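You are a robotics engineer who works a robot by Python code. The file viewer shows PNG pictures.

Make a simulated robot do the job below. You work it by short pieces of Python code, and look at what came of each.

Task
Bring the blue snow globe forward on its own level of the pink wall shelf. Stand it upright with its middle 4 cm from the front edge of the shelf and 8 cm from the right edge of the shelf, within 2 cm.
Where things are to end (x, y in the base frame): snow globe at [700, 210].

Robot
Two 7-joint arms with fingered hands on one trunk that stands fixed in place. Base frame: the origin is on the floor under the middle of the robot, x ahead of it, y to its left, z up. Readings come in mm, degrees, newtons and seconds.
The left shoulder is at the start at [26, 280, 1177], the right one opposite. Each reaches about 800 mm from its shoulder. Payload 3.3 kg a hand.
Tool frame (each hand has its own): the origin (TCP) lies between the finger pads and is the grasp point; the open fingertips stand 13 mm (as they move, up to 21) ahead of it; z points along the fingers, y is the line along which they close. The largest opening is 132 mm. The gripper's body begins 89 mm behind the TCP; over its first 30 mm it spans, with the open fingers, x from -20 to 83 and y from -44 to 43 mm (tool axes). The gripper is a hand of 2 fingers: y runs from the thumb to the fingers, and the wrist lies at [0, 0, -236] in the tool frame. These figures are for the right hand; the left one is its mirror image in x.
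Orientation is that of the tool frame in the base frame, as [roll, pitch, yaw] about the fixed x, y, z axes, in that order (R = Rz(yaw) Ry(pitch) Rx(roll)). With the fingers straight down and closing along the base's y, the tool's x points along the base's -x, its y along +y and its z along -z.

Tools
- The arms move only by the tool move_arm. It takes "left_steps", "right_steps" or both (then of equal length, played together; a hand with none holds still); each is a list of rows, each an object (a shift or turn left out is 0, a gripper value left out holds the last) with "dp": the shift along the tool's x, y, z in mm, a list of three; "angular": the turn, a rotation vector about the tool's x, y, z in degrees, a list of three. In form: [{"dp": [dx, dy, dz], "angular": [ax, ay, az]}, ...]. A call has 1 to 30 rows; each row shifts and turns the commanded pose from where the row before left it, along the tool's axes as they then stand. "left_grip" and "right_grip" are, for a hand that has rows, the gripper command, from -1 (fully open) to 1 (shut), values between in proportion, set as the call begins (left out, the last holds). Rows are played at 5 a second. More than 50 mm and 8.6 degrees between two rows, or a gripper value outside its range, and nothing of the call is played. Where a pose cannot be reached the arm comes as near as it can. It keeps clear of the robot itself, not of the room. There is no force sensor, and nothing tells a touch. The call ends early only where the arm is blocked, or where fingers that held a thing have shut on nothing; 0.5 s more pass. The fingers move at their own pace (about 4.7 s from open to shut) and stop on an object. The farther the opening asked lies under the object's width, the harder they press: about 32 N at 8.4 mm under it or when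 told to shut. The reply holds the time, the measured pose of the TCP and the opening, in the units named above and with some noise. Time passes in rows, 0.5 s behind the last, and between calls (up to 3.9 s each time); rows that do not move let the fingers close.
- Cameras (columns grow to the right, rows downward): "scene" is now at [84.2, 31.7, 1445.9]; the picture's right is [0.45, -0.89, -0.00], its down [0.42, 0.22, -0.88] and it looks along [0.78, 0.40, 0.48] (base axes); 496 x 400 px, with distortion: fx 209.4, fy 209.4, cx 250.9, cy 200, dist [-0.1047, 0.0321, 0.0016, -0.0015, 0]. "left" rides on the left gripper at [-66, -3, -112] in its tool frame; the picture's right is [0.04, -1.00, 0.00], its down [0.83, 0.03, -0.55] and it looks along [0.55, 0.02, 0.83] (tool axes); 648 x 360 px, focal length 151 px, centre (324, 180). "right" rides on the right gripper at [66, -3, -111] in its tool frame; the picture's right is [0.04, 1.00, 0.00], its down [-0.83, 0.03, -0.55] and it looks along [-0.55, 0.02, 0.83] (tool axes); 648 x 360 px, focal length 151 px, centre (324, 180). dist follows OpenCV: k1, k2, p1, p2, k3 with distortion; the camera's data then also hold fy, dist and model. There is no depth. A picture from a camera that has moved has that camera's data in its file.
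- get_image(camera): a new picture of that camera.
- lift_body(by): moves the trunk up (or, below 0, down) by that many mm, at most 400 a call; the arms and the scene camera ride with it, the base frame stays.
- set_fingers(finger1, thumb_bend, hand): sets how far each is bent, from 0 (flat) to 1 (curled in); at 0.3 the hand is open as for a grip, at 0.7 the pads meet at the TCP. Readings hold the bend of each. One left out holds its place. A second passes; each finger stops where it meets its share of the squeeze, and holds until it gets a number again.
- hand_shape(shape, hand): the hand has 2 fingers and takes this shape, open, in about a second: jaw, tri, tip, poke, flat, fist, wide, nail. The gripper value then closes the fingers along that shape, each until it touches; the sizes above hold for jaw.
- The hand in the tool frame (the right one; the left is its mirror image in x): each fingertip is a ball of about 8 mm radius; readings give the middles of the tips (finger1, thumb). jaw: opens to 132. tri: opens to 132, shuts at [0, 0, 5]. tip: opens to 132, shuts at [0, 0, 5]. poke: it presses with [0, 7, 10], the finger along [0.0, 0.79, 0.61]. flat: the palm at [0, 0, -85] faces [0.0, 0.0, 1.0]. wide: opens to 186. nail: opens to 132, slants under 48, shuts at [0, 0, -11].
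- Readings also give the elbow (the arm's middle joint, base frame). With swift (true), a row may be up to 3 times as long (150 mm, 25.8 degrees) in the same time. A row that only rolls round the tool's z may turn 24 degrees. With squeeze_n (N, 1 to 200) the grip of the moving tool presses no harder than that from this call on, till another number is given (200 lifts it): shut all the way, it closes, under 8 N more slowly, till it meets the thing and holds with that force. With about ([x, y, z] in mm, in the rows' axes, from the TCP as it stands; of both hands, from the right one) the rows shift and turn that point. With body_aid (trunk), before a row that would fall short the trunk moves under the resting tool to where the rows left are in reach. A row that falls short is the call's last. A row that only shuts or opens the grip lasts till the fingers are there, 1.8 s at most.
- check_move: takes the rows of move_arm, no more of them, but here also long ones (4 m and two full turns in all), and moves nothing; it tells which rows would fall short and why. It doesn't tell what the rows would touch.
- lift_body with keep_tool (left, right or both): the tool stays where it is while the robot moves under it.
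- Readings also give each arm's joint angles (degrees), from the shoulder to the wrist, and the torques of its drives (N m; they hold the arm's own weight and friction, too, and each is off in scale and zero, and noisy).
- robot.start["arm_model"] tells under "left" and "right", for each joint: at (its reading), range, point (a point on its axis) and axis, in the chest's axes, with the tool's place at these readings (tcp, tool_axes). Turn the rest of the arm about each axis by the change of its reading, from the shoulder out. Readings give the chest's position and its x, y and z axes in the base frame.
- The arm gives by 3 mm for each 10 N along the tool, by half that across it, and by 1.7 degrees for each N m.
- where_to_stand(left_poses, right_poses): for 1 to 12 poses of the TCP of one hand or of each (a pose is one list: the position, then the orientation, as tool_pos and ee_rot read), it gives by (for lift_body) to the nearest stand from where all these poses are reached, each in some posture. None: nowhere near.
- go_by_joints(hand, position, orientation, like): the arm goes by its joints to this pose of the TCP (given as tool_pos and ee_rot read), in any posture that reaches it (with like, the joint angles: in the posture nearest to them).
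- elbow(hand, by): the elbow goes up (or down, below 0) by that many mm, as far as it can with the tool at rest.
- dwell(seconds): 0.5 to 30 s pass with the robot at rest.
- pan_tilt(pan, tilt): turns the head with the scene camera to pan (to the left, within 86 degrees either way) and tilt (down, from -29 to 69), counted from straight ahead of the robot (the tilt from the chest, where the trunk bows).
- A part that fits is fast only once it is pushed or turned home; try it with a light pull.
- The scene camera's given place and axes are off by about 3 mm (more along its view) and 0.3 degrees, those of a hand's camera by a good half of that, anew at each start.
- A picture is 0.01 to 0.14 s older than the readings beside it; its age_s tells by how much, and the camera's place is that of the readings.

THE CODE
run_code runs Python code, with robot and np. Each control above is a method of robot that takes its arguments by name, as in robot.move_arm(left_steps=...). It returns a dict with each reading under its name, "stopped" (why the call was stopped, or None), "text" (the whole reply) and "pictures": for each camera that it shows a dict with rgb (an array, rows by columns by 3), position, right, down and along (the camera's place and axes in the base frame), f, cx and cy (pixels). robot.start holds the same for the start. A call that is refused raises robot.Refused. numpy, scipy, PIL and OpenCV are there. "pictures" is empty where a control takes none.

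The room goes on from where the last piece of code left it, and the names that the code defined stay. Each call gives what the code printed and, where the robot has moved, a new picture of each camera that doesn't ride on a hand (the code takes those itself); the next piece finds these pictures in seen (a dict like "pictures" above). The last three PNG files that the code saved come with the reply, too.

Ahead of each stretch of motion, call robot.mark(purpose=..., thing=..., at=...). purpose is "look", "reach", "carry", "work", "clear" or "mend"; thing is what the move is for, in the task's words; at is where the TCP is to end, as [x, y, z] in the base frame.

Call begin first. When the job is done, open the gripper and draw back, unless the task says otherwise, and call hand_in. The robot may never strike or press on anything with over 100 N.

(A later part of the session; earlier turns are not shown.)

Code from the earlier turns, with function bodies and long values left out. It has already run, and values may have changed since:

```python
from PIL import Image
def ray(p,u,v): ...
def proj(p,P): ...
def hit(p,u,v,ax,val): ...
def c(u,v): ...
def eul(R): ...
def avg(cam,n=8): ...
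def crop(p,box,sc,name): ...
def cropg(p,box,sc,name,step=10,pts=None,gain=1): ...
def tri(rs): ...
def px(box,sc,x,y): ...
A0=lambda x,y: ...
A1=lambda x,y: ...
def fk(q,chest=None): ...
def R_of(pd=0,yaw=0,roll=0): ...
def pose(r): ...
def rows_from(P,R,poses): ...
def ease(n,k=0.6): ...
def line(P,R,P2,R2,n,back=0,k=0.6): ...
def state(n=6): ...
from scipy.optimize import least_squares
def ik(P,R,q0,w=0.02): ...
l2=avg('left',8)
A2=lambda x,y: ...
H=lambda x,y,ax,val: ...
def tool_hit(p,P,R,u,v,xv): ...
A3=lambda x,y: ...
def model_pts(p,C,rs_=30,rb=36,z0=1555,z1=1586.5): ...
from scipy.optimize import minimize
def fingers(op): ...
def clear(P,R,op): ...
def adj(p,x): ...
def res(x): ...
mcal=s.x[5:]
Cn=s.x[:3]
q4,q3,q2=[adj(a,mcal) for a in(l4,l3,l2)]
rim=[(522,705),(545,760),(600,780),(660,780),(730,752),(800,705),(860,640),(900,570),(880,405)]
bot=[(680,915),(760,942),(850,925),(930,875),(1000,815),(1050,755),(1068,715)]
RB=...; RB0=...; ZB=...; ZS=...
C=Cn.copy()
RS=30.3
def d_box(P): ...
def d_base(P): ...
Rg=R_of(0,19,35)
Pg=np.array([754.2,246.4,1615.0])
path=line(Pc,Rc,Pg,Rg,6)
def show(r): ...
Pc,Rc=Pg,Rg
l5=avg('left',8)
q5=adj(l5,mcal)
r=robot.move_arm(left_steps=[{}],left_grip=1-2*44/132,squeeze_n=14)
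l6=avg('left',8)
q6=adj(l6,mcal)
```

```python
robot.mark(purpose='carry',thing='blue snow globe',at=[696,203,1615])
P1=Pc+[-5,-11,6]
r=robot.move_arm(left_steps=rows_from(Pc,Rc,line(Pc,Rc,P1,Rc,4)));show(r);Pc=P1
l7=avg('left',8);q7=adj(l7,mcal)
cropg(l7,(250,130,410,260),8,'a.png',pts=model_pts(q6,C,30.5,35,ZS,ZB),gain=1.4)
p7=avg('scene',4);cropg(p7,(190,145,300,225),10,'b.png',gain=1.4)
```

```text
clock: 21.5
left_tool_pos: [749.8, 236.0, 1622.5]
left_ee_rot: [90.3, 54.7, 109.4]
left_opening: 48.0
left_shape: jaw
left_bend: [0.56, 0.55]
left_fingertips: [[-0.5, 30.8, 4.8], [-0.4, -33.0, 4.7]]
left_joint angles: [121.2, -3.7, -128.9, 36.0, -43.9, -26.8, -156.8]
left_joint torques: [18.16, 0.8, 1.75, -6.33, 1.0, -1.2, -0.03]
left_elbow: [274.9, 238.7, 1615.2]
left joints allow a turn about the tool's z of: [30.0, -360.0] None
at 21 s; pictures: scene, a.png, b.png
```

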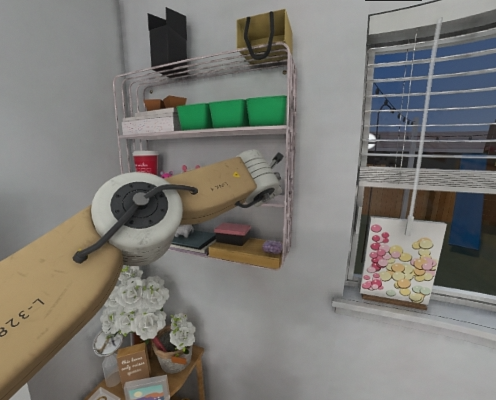

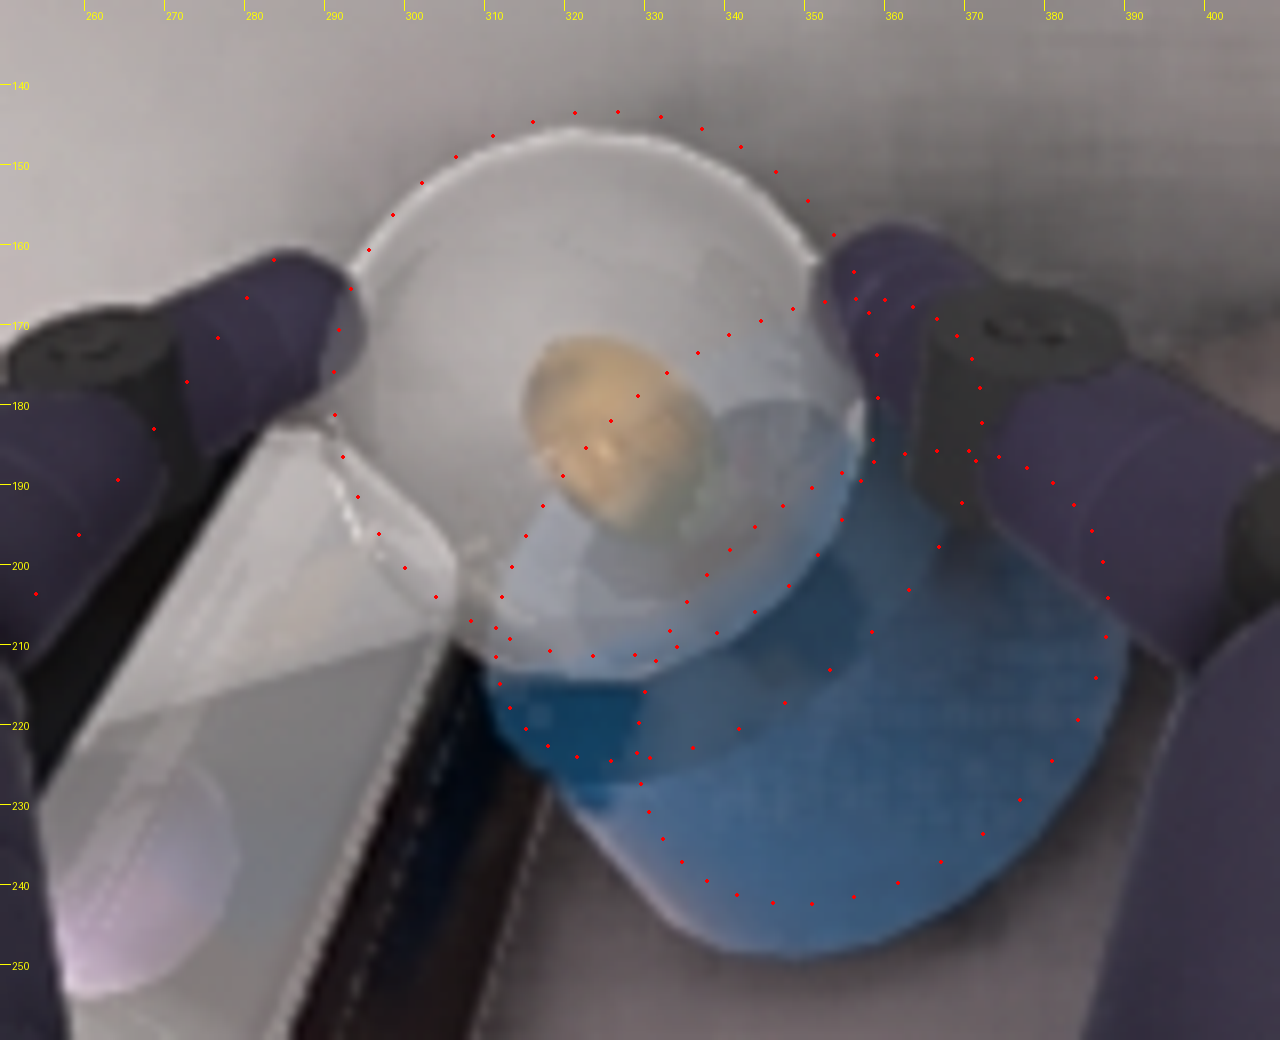

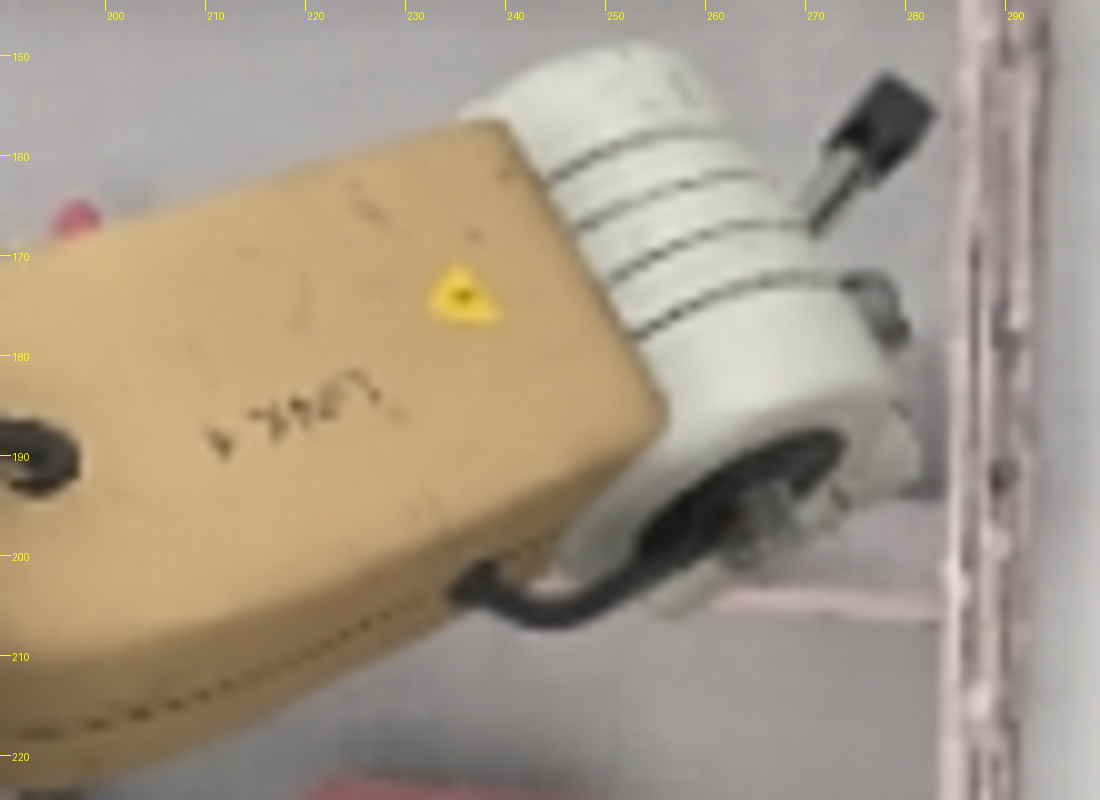

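```python
Rp=R_of(0,2,35);ct=Rg.T@(np.array([756.5,254.5,1606])-Pg)
Pp=np.array([701,210,1606])-Rp@ct+[0,0,-0.8];print(Pp)
n=10;path=[]
for t in ease(n):
    ty=min(1,t*1.35);ty=1-(1-ty)**1.3
    P=Pc+(Pp-Pc)*t;P[2]=Pc[2]+2*np.sin(np.pi*t)-1.5*t
    path.append((P,R_of(0,19+(2-19)*ty,35)))
path+=[(Pp+[0,0,dz],Rp) for dz in(3,1.2,0)]
def d_side(W): return np.hypot(np.maximum(656-W[:,0],0),np.maximum(W[:,1]-136,0))
for P,R in [(Pc,Rc)]+path:
    cam=np.array([[x,y,z] for x in(-85,-55) for y in(-16,12) for z in(-135,-100)])@R.T+P
    pts,rad=fingers(66)[1]
    print(P.round(1),'cam',d_side(cam).min().round(1),'thumb',(d_side(pts@R.T+P)-rad).min().round(1),'Lbox',round(clear(P,R,50)['Lbox'],1))
rows=rows_from(Pc,Rc,path);ck=robot.check_move(left_steps=rows)['text'];print(ck)
ok=all(d_side(np.array([[-85,-16,-100.]])@R.T+P).min()>7 and clear(P,R,50)['Lbox']>5 for P,R in path)
if ck.startswith('every') and ok:
    robot.mark(purpose='carry',thing='blue snow globe',at=Pp.round().tolist())
    r=robot.move_arm(left_steps=rows);show(r);Pc,Rc=Pp,Rp
    l8=avg('left',8);q8=adj(l8,mcal)
    cropg(l8,(230,120,450,300),6,'a.png',pts=model_pts(q8,[700,210,1606],30.5,37,ZS,ZB),gain=1.4)
```

```text
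[ 696.43228825  202.9263864  1614.2       ]
[ 749.2  235.4 1621. ] cam 8.4 thumb 23.8 Lbox 15.2
[ 746.2  233.6 1621.3] cam 8.7 thumb 22.9 Lbox 16.2
[ 741.7  230.8 1621.7] cam 9.3 thumb 21.7 Lbox 17.7
[ 736.   227.3 1622. ] cam 11.2 thumb 20.2 Lbox 19.8
[ 729.6  223.3 1622.3] cam 19.0 thumb 18.6 Lbox 21.1
[ 722.8  219.2 1622.2] cam 28.6 thumb 16.7 Lbox 22.9
[ 716.   215.  1621.9] cam 37.8 thumb 14.6 Lbox 25.3
[ 709.6  211.  1621.3] cam 45.2 thumb 11.9 Lbox 28.4
[ 703.9  207.6 1620.6] cam 50.2 thumb 8.6 Lbox 32.3
[ 699.4  204.8 1619.9] cam 54.5 thumb 6.9 Lbox 35.5
[ 696.4  202.9 1619.5] cam 57.4 thumb 6.5 Lbox 37.8
[ 696.4  202.9 1617.2] cam 57.4 thumb 6.5 Lbox 37.1
[ 696.4  202.9 1615.4] cam 57.4 thumb 6.5 Lbox 36.7
[ 696.4  202.9 1614.2] cam 57.4 thumb 6.5 Lbox 36.5
every row is in reach
left fingertips at the last pose, as now bent (base frame): [[700.0, 229.0, 1632.0], [702.0, 176.0, 1595.0]]
clock: 24.5
left_tool_pos: [694.1, 203.4, 1618.9]
left_ee_rot: [89.2, 55.0, 91.3]
left_opening: 45.8
left_shape: jaw
left_bend: [0.55, 0.57]
left_fingertips: [[0.2, 32.8, 5.9], [-0.3, -28.5, 3.2]]
left_joint angles: [134.8, 15.2, -129.9, 78.5, -32.2, -35.0, -153.0]
left_joint torques: [8.57, -0.44, 1.81, -3.0, -0.68, 0.94, 0.04]
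left_elbow: [235.9, 337.8, 1667.1]
left joints allow a turn about the tool's z of: [30.0, -360.0] None
at 24 s; pictures: scene, a.png
```

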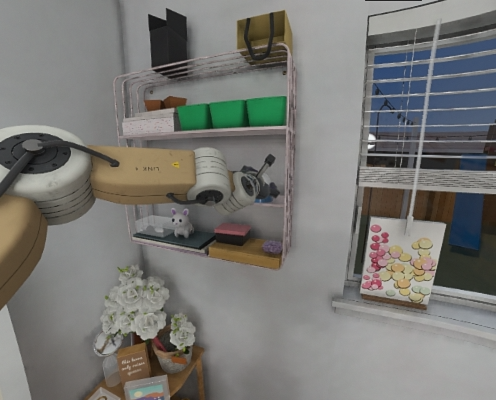

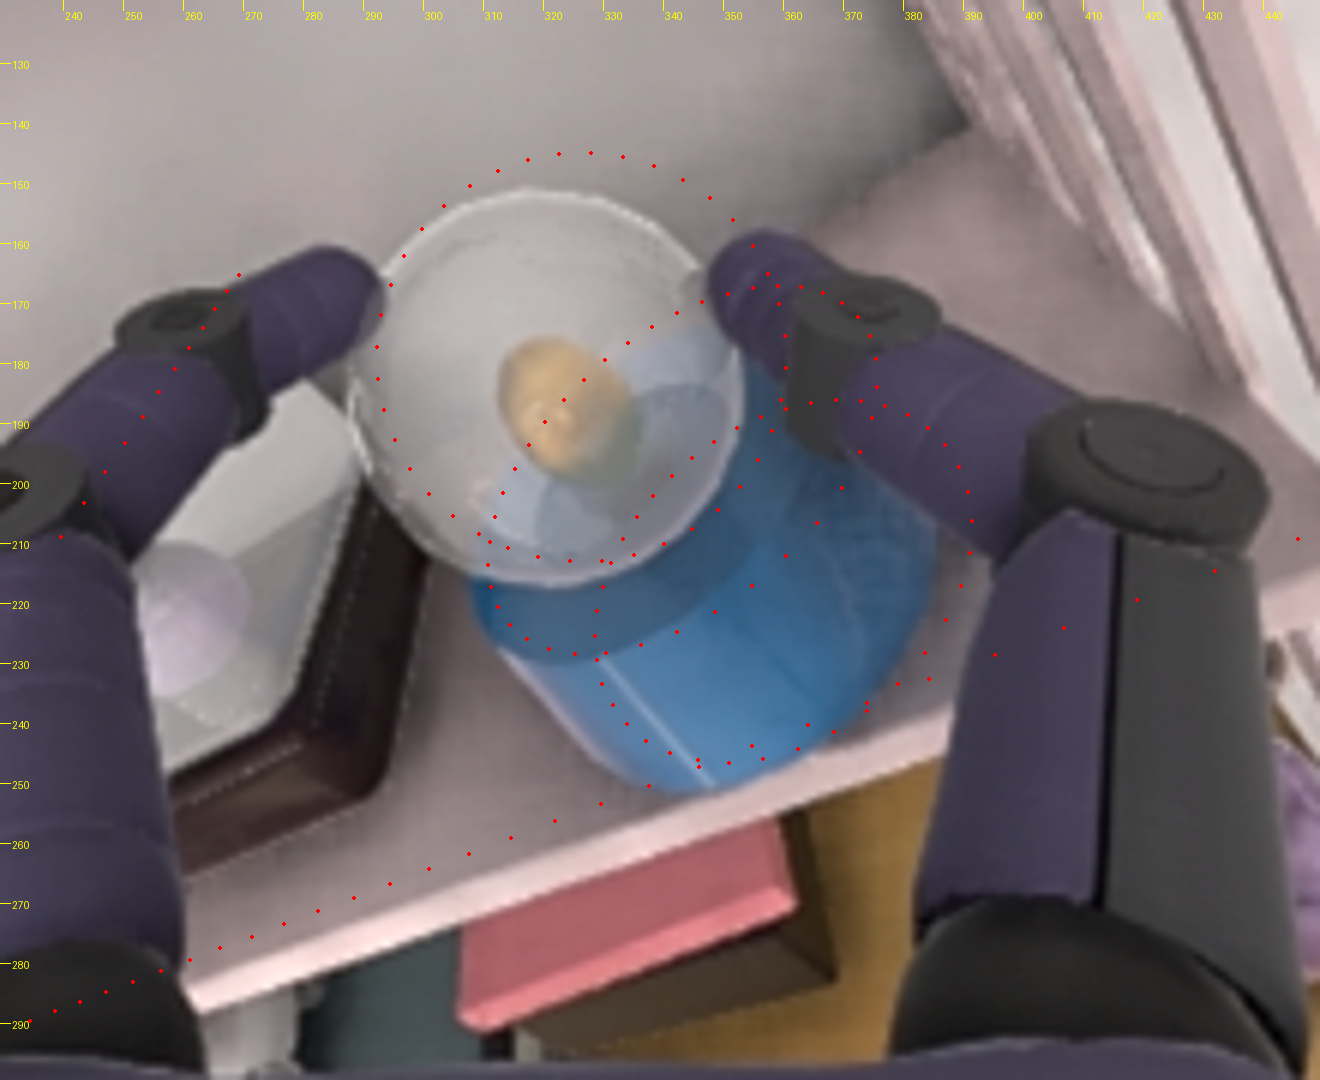

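```python
B=lambda a:px((230,120),6,*a)
sp=[(545,187),(440,218),(660,220),(349,400),(745,400),(420,542),(550,588),(680,532)]
rim=[(470,595),(500,645),(560,663),(640,645),(720,590)]
bot=[(620,775),(690,793),(770,772),(850,718),(910,640),(936,550)]
def fit(q,sp,rim,bot):
    s=least_squares(lambda x:[np.linalg.norm(np.cross(x-o,d))-30.3 for o,d in[ray(q,*a) for a in sp]],[700,210,1606]);print('ball',s.x.round(1),s.fun.round(1))
    for pts,z,rr in((rim,ZB,RB),(bot,ZS,RB0)):
        s=least_squares(lambda x:[np.linalg.norm(hit(q,*a,2,z)[:2]-x)-rr for a in pts],[700,210]);print(z.round(),s.x.round(1),s.fun.round(1))
fit(q8,[B(a) for a in sp],[B(a) for a in rim],[B(a) for a in bot])
print('front edge',[hit(q8,*B(a),2,ZS).round(1) for a in((190,978),(600,835),(945,712))])
p8=avg('scene',4);cropg(p8,(190,145,300,225),10,'b.png',gain=1.4)
```

```text
ball [ 699.3  217.  1605.3] [-0.  -0.   0.3 -0.2 -0.1  0.1  0.3 -0.3]
1584.0 [698.9 216.1] [ 0.2 -0.2 -0.1  0.3 -0.1]
1552.0 [699.9 217.7] [-0.3  0.3  0.  -0.  -0.  -0.1]
front edge [array([ 662.2,  347.2, 1552.2]), array([ 661. ,  245.6, 1552.2]), array([ 660.6,  188.3, 1552.2])]
at 24 s; pictures: b.png
```

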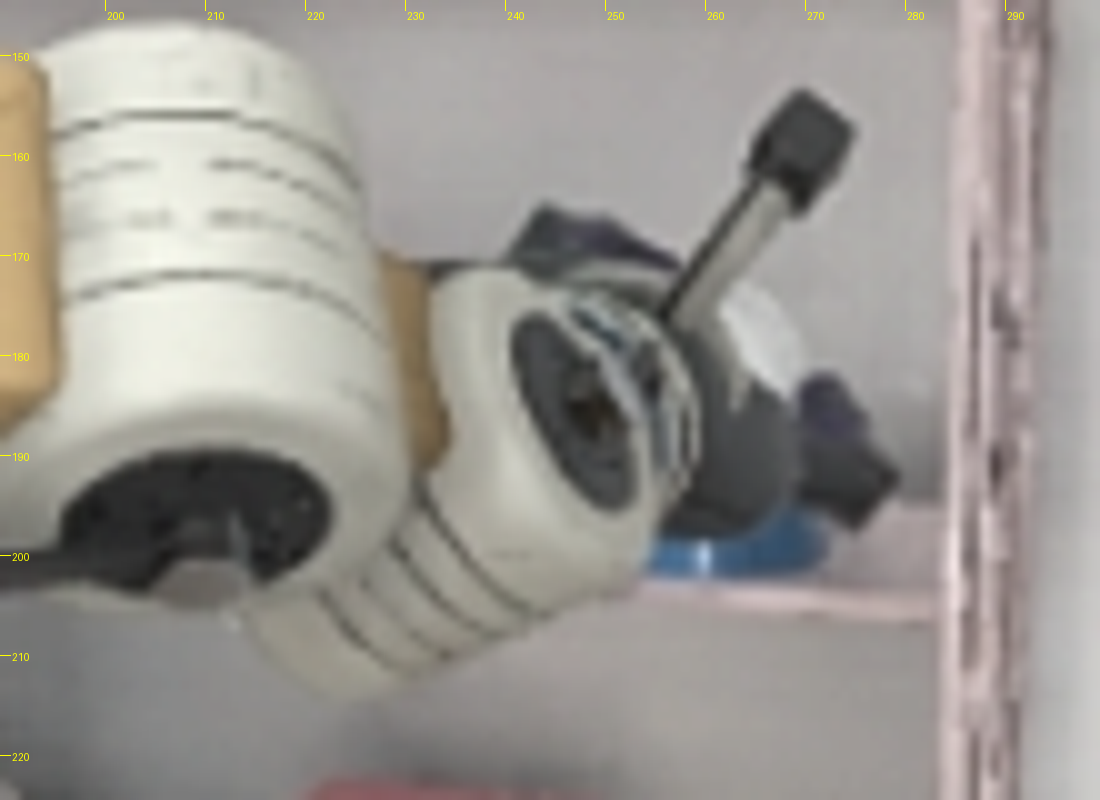

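```python
Pu=Pc+[-1,1,5]
Pb=np.array([625,210,1625.])
path=[(Pu,Rc),(Pu+[0,.5,.7],Rc),(Pu+[0,1,1.4],Rc),(Pu+[0,1.5,2],Rc),(Pu+[-.5,2,2.5],Rc)]
path+=line(path[-1][0],Rc,Pb,Rc,6)
rows=rows_from(Pc,Rc,path);print(robot.check_move(left_steps=rows)['text'])
robot.mark(purpose='clear',thing='blue snow globe',at=Pb.tolist())
r=robot.move_arm(left_steps=rows,left_grip=1-2*76/132);show(r);Pc=Pb
l9=avg('left',6);q9=adj(l9,mcal)
cropg(l9,(230,90,450,270),6,'a.png',pts=model_pts(q9,[700,217,1606],30.5,37,ZS,ZB),gain=1.4)
```

```text
every row is in reach
left fingertips at the last pose, as now bent (base frame): [[630.0, 237.0, 1644.0], [630.0, 187.0, 1608.0]]
clock: 27.8
left_tool_pos: [624.6, 209.8, 1623.9]
left_ee_rot: [90.0, 55.0, 92.1]
left_opening: 74.8
left_shape: jaw
left_bend: [0.47, 0.48]
left_fingertips: [[0.3, 46.3, 5.3], [0.0, -45.4, 4.1]]
left_joint angles: [143.5, 21.4, -125.7, 98.2, -45.7, -40.6, -142.7]
left_joint torques: [11.97, -0.96, 4.23, -5.66, 0.26, -0.97, 0.04]
left_elbow: [199.6, 366.2, 1690.7]
left joints allow a turn about the tool's z of: [40.0, -360.0] None
at 28 s; pictures: scene, a.png
```

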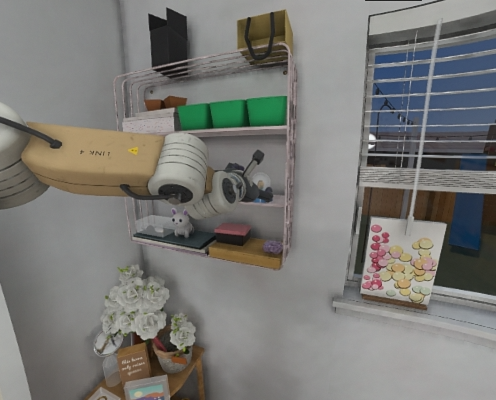

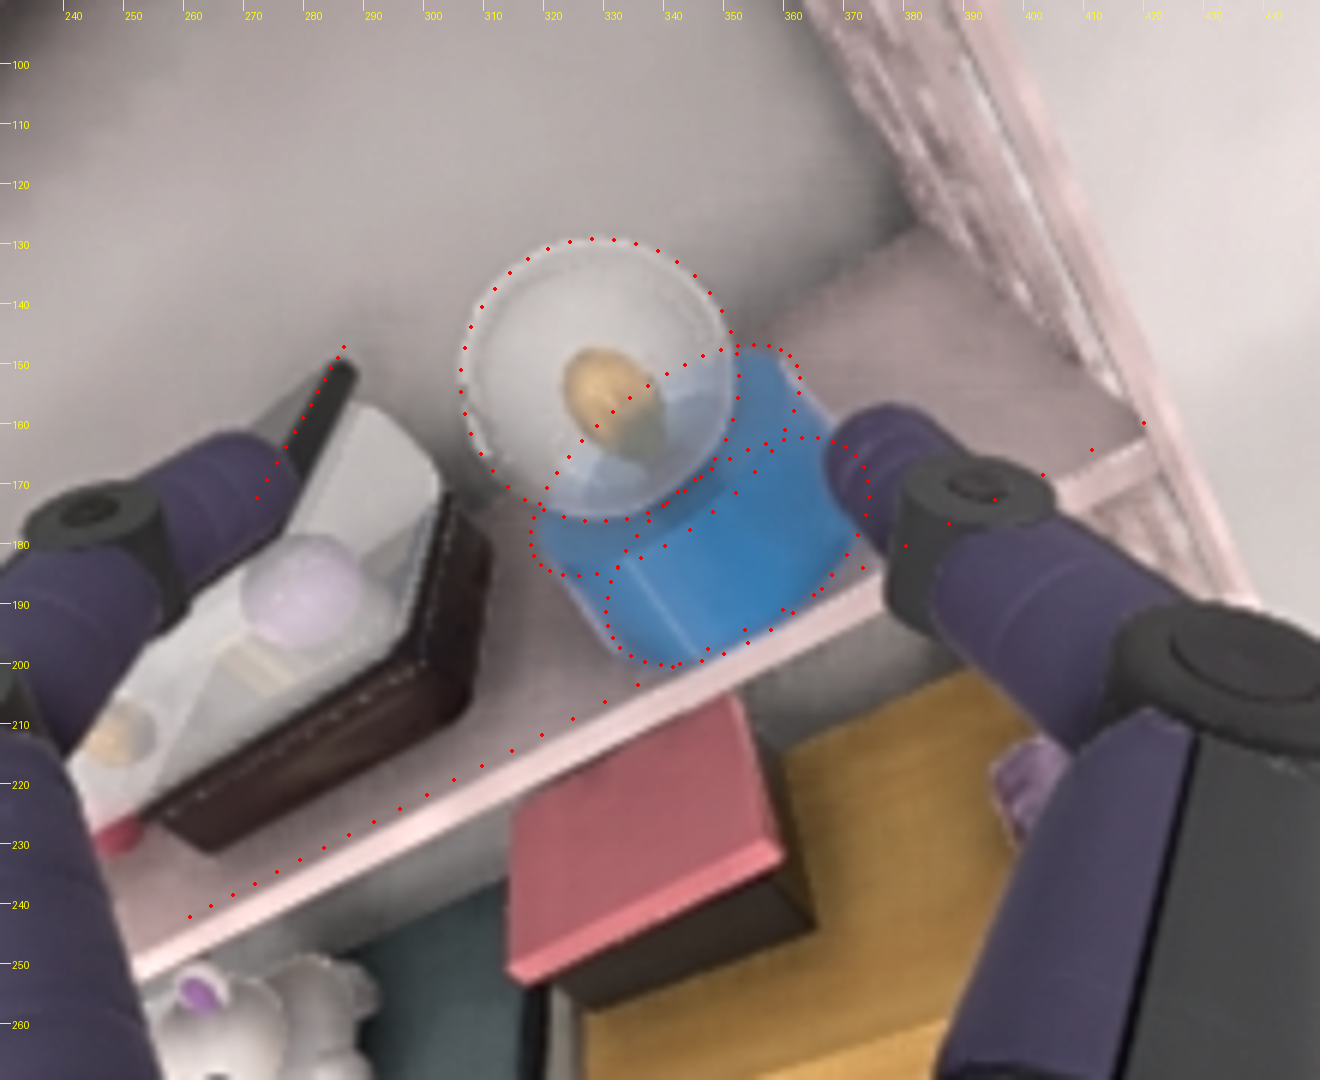

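```python
Pe,Re=np.array([520,255,1610.]),R_of(2,0,0)
rows=rows_from(Pc,Rc,line(Pc,Rc,Pe,Re,9));ck=robot.check_move(left_steps=rows)['text'];print(ck)
if ck.startswith('every'):
    robot.mark(purpose='clear',thing='blue snow globe',at=Pe.tolist())
    r=robot.move_arm(left_steps=rows,left_grip=-1);show(r);Pc,Rc=Pe,Re
l10=avg('left',6);q10=adj(l10,mcal);p10=avg('scene',5)
Image.fromarray(np.vstack([l2['rgb'][20:240,0:450],l10['rgb'][20:240,0:450]])).resize((1125,1100),Image.BICUBIC).save('a.png')
cropg(p10,(190,155,300,215),12,'b.png',pts=model_pts(p10,[700,217,1607],30.5,37,ZS+1,ZB+1))
B9=lambda a:px((230,90),6,*a)
fit(q9,[B9(a) for a in[(595,235),(457,378),(740,365),(598,520),(497,278),(697,275),(500,480)]],[B9(a) for a in[(537,540),(565,568),(625,562),(720,505),(780,358)]],[B9(a) for a in[(620,657),(670,668),(750,636),(820,582),(858,535)]])
print('shelf corner',hit(q9,*B9((1148,432)),2,ZS).round(1))
```

```text
every row is in reach
left fingertips at the last pose, as now bent (base frame): [[525.0, 301.0, 1610.0], [524.0, 209.0, 1610.0]]
clock: 30.2
left_tool_pos: [520.6, 256.3, 1610.3]
left_ee_rot: [-179.2, 88.0, -179.2]
left_opening: 131.8
left_shape: jaw
left_bend: [0.3, 0.3]
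left_fingertips: [[-0.1, 73.7, 5.2], [0.1, -75.1, 4.7]]
left_joint angles: [151.4, 39.1, -116.4, 126.5, -64.8, -42.0, -97.3]
left_joint torques: [9.15, -3.35, 4.11, -4.93, 0.01, -0.98, 0.04]
left_elbow: [148.4, 444.3, 1687.5]
left joints allow a turn about the tool's z of: [80.0, -270.0] None
ball [ 696.9  216.  1607.9] [-0.1  0.1  0.2 -0.1  0.1 -0.1 -0.1]
1584.0 [698.9 216.6] [ 0.5 -0.4 -0.1  0.3  0.1]
1552.0 [702.7 218.4] [ 0.1  0.7 -0.8 -0.4  0.8]
shelf corner [ 664.6  132.8 1552.2]
at 30 s; pictures: scene, a.png, b.png
```

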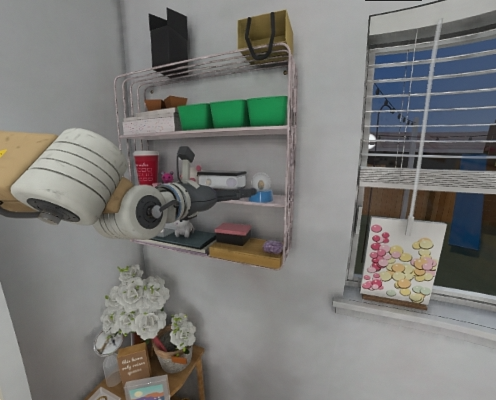

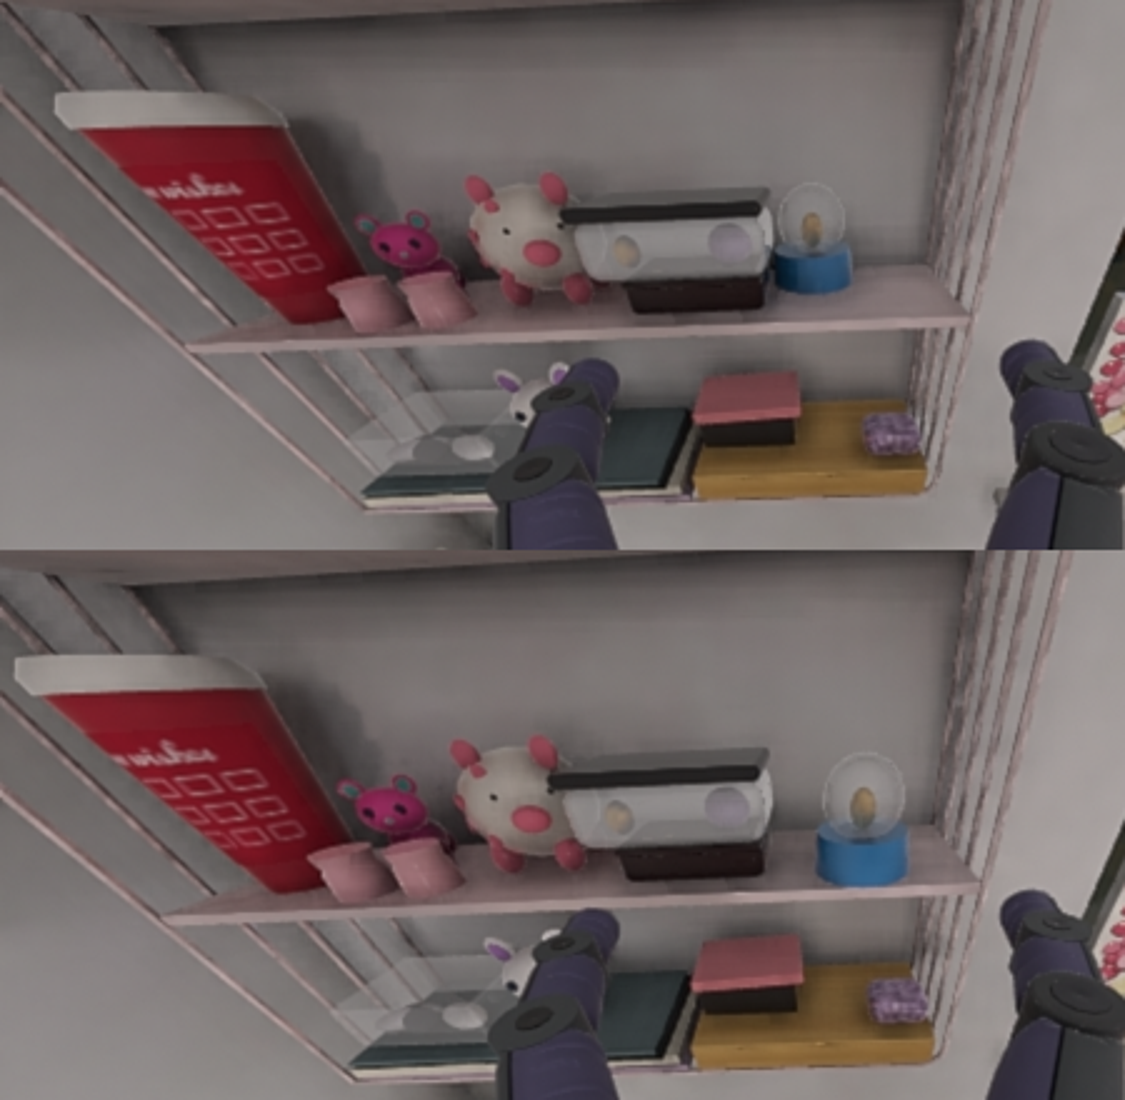

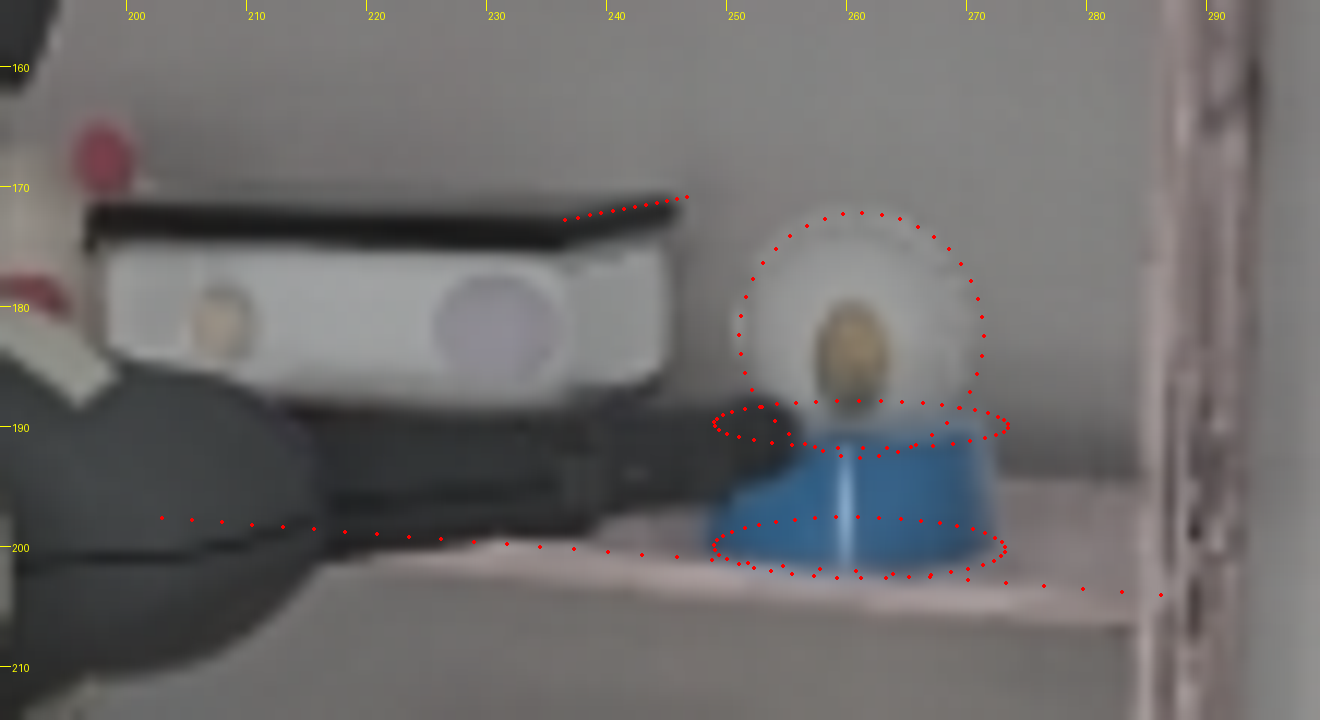

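Request:
hand_in()

```text
Handed in.
```

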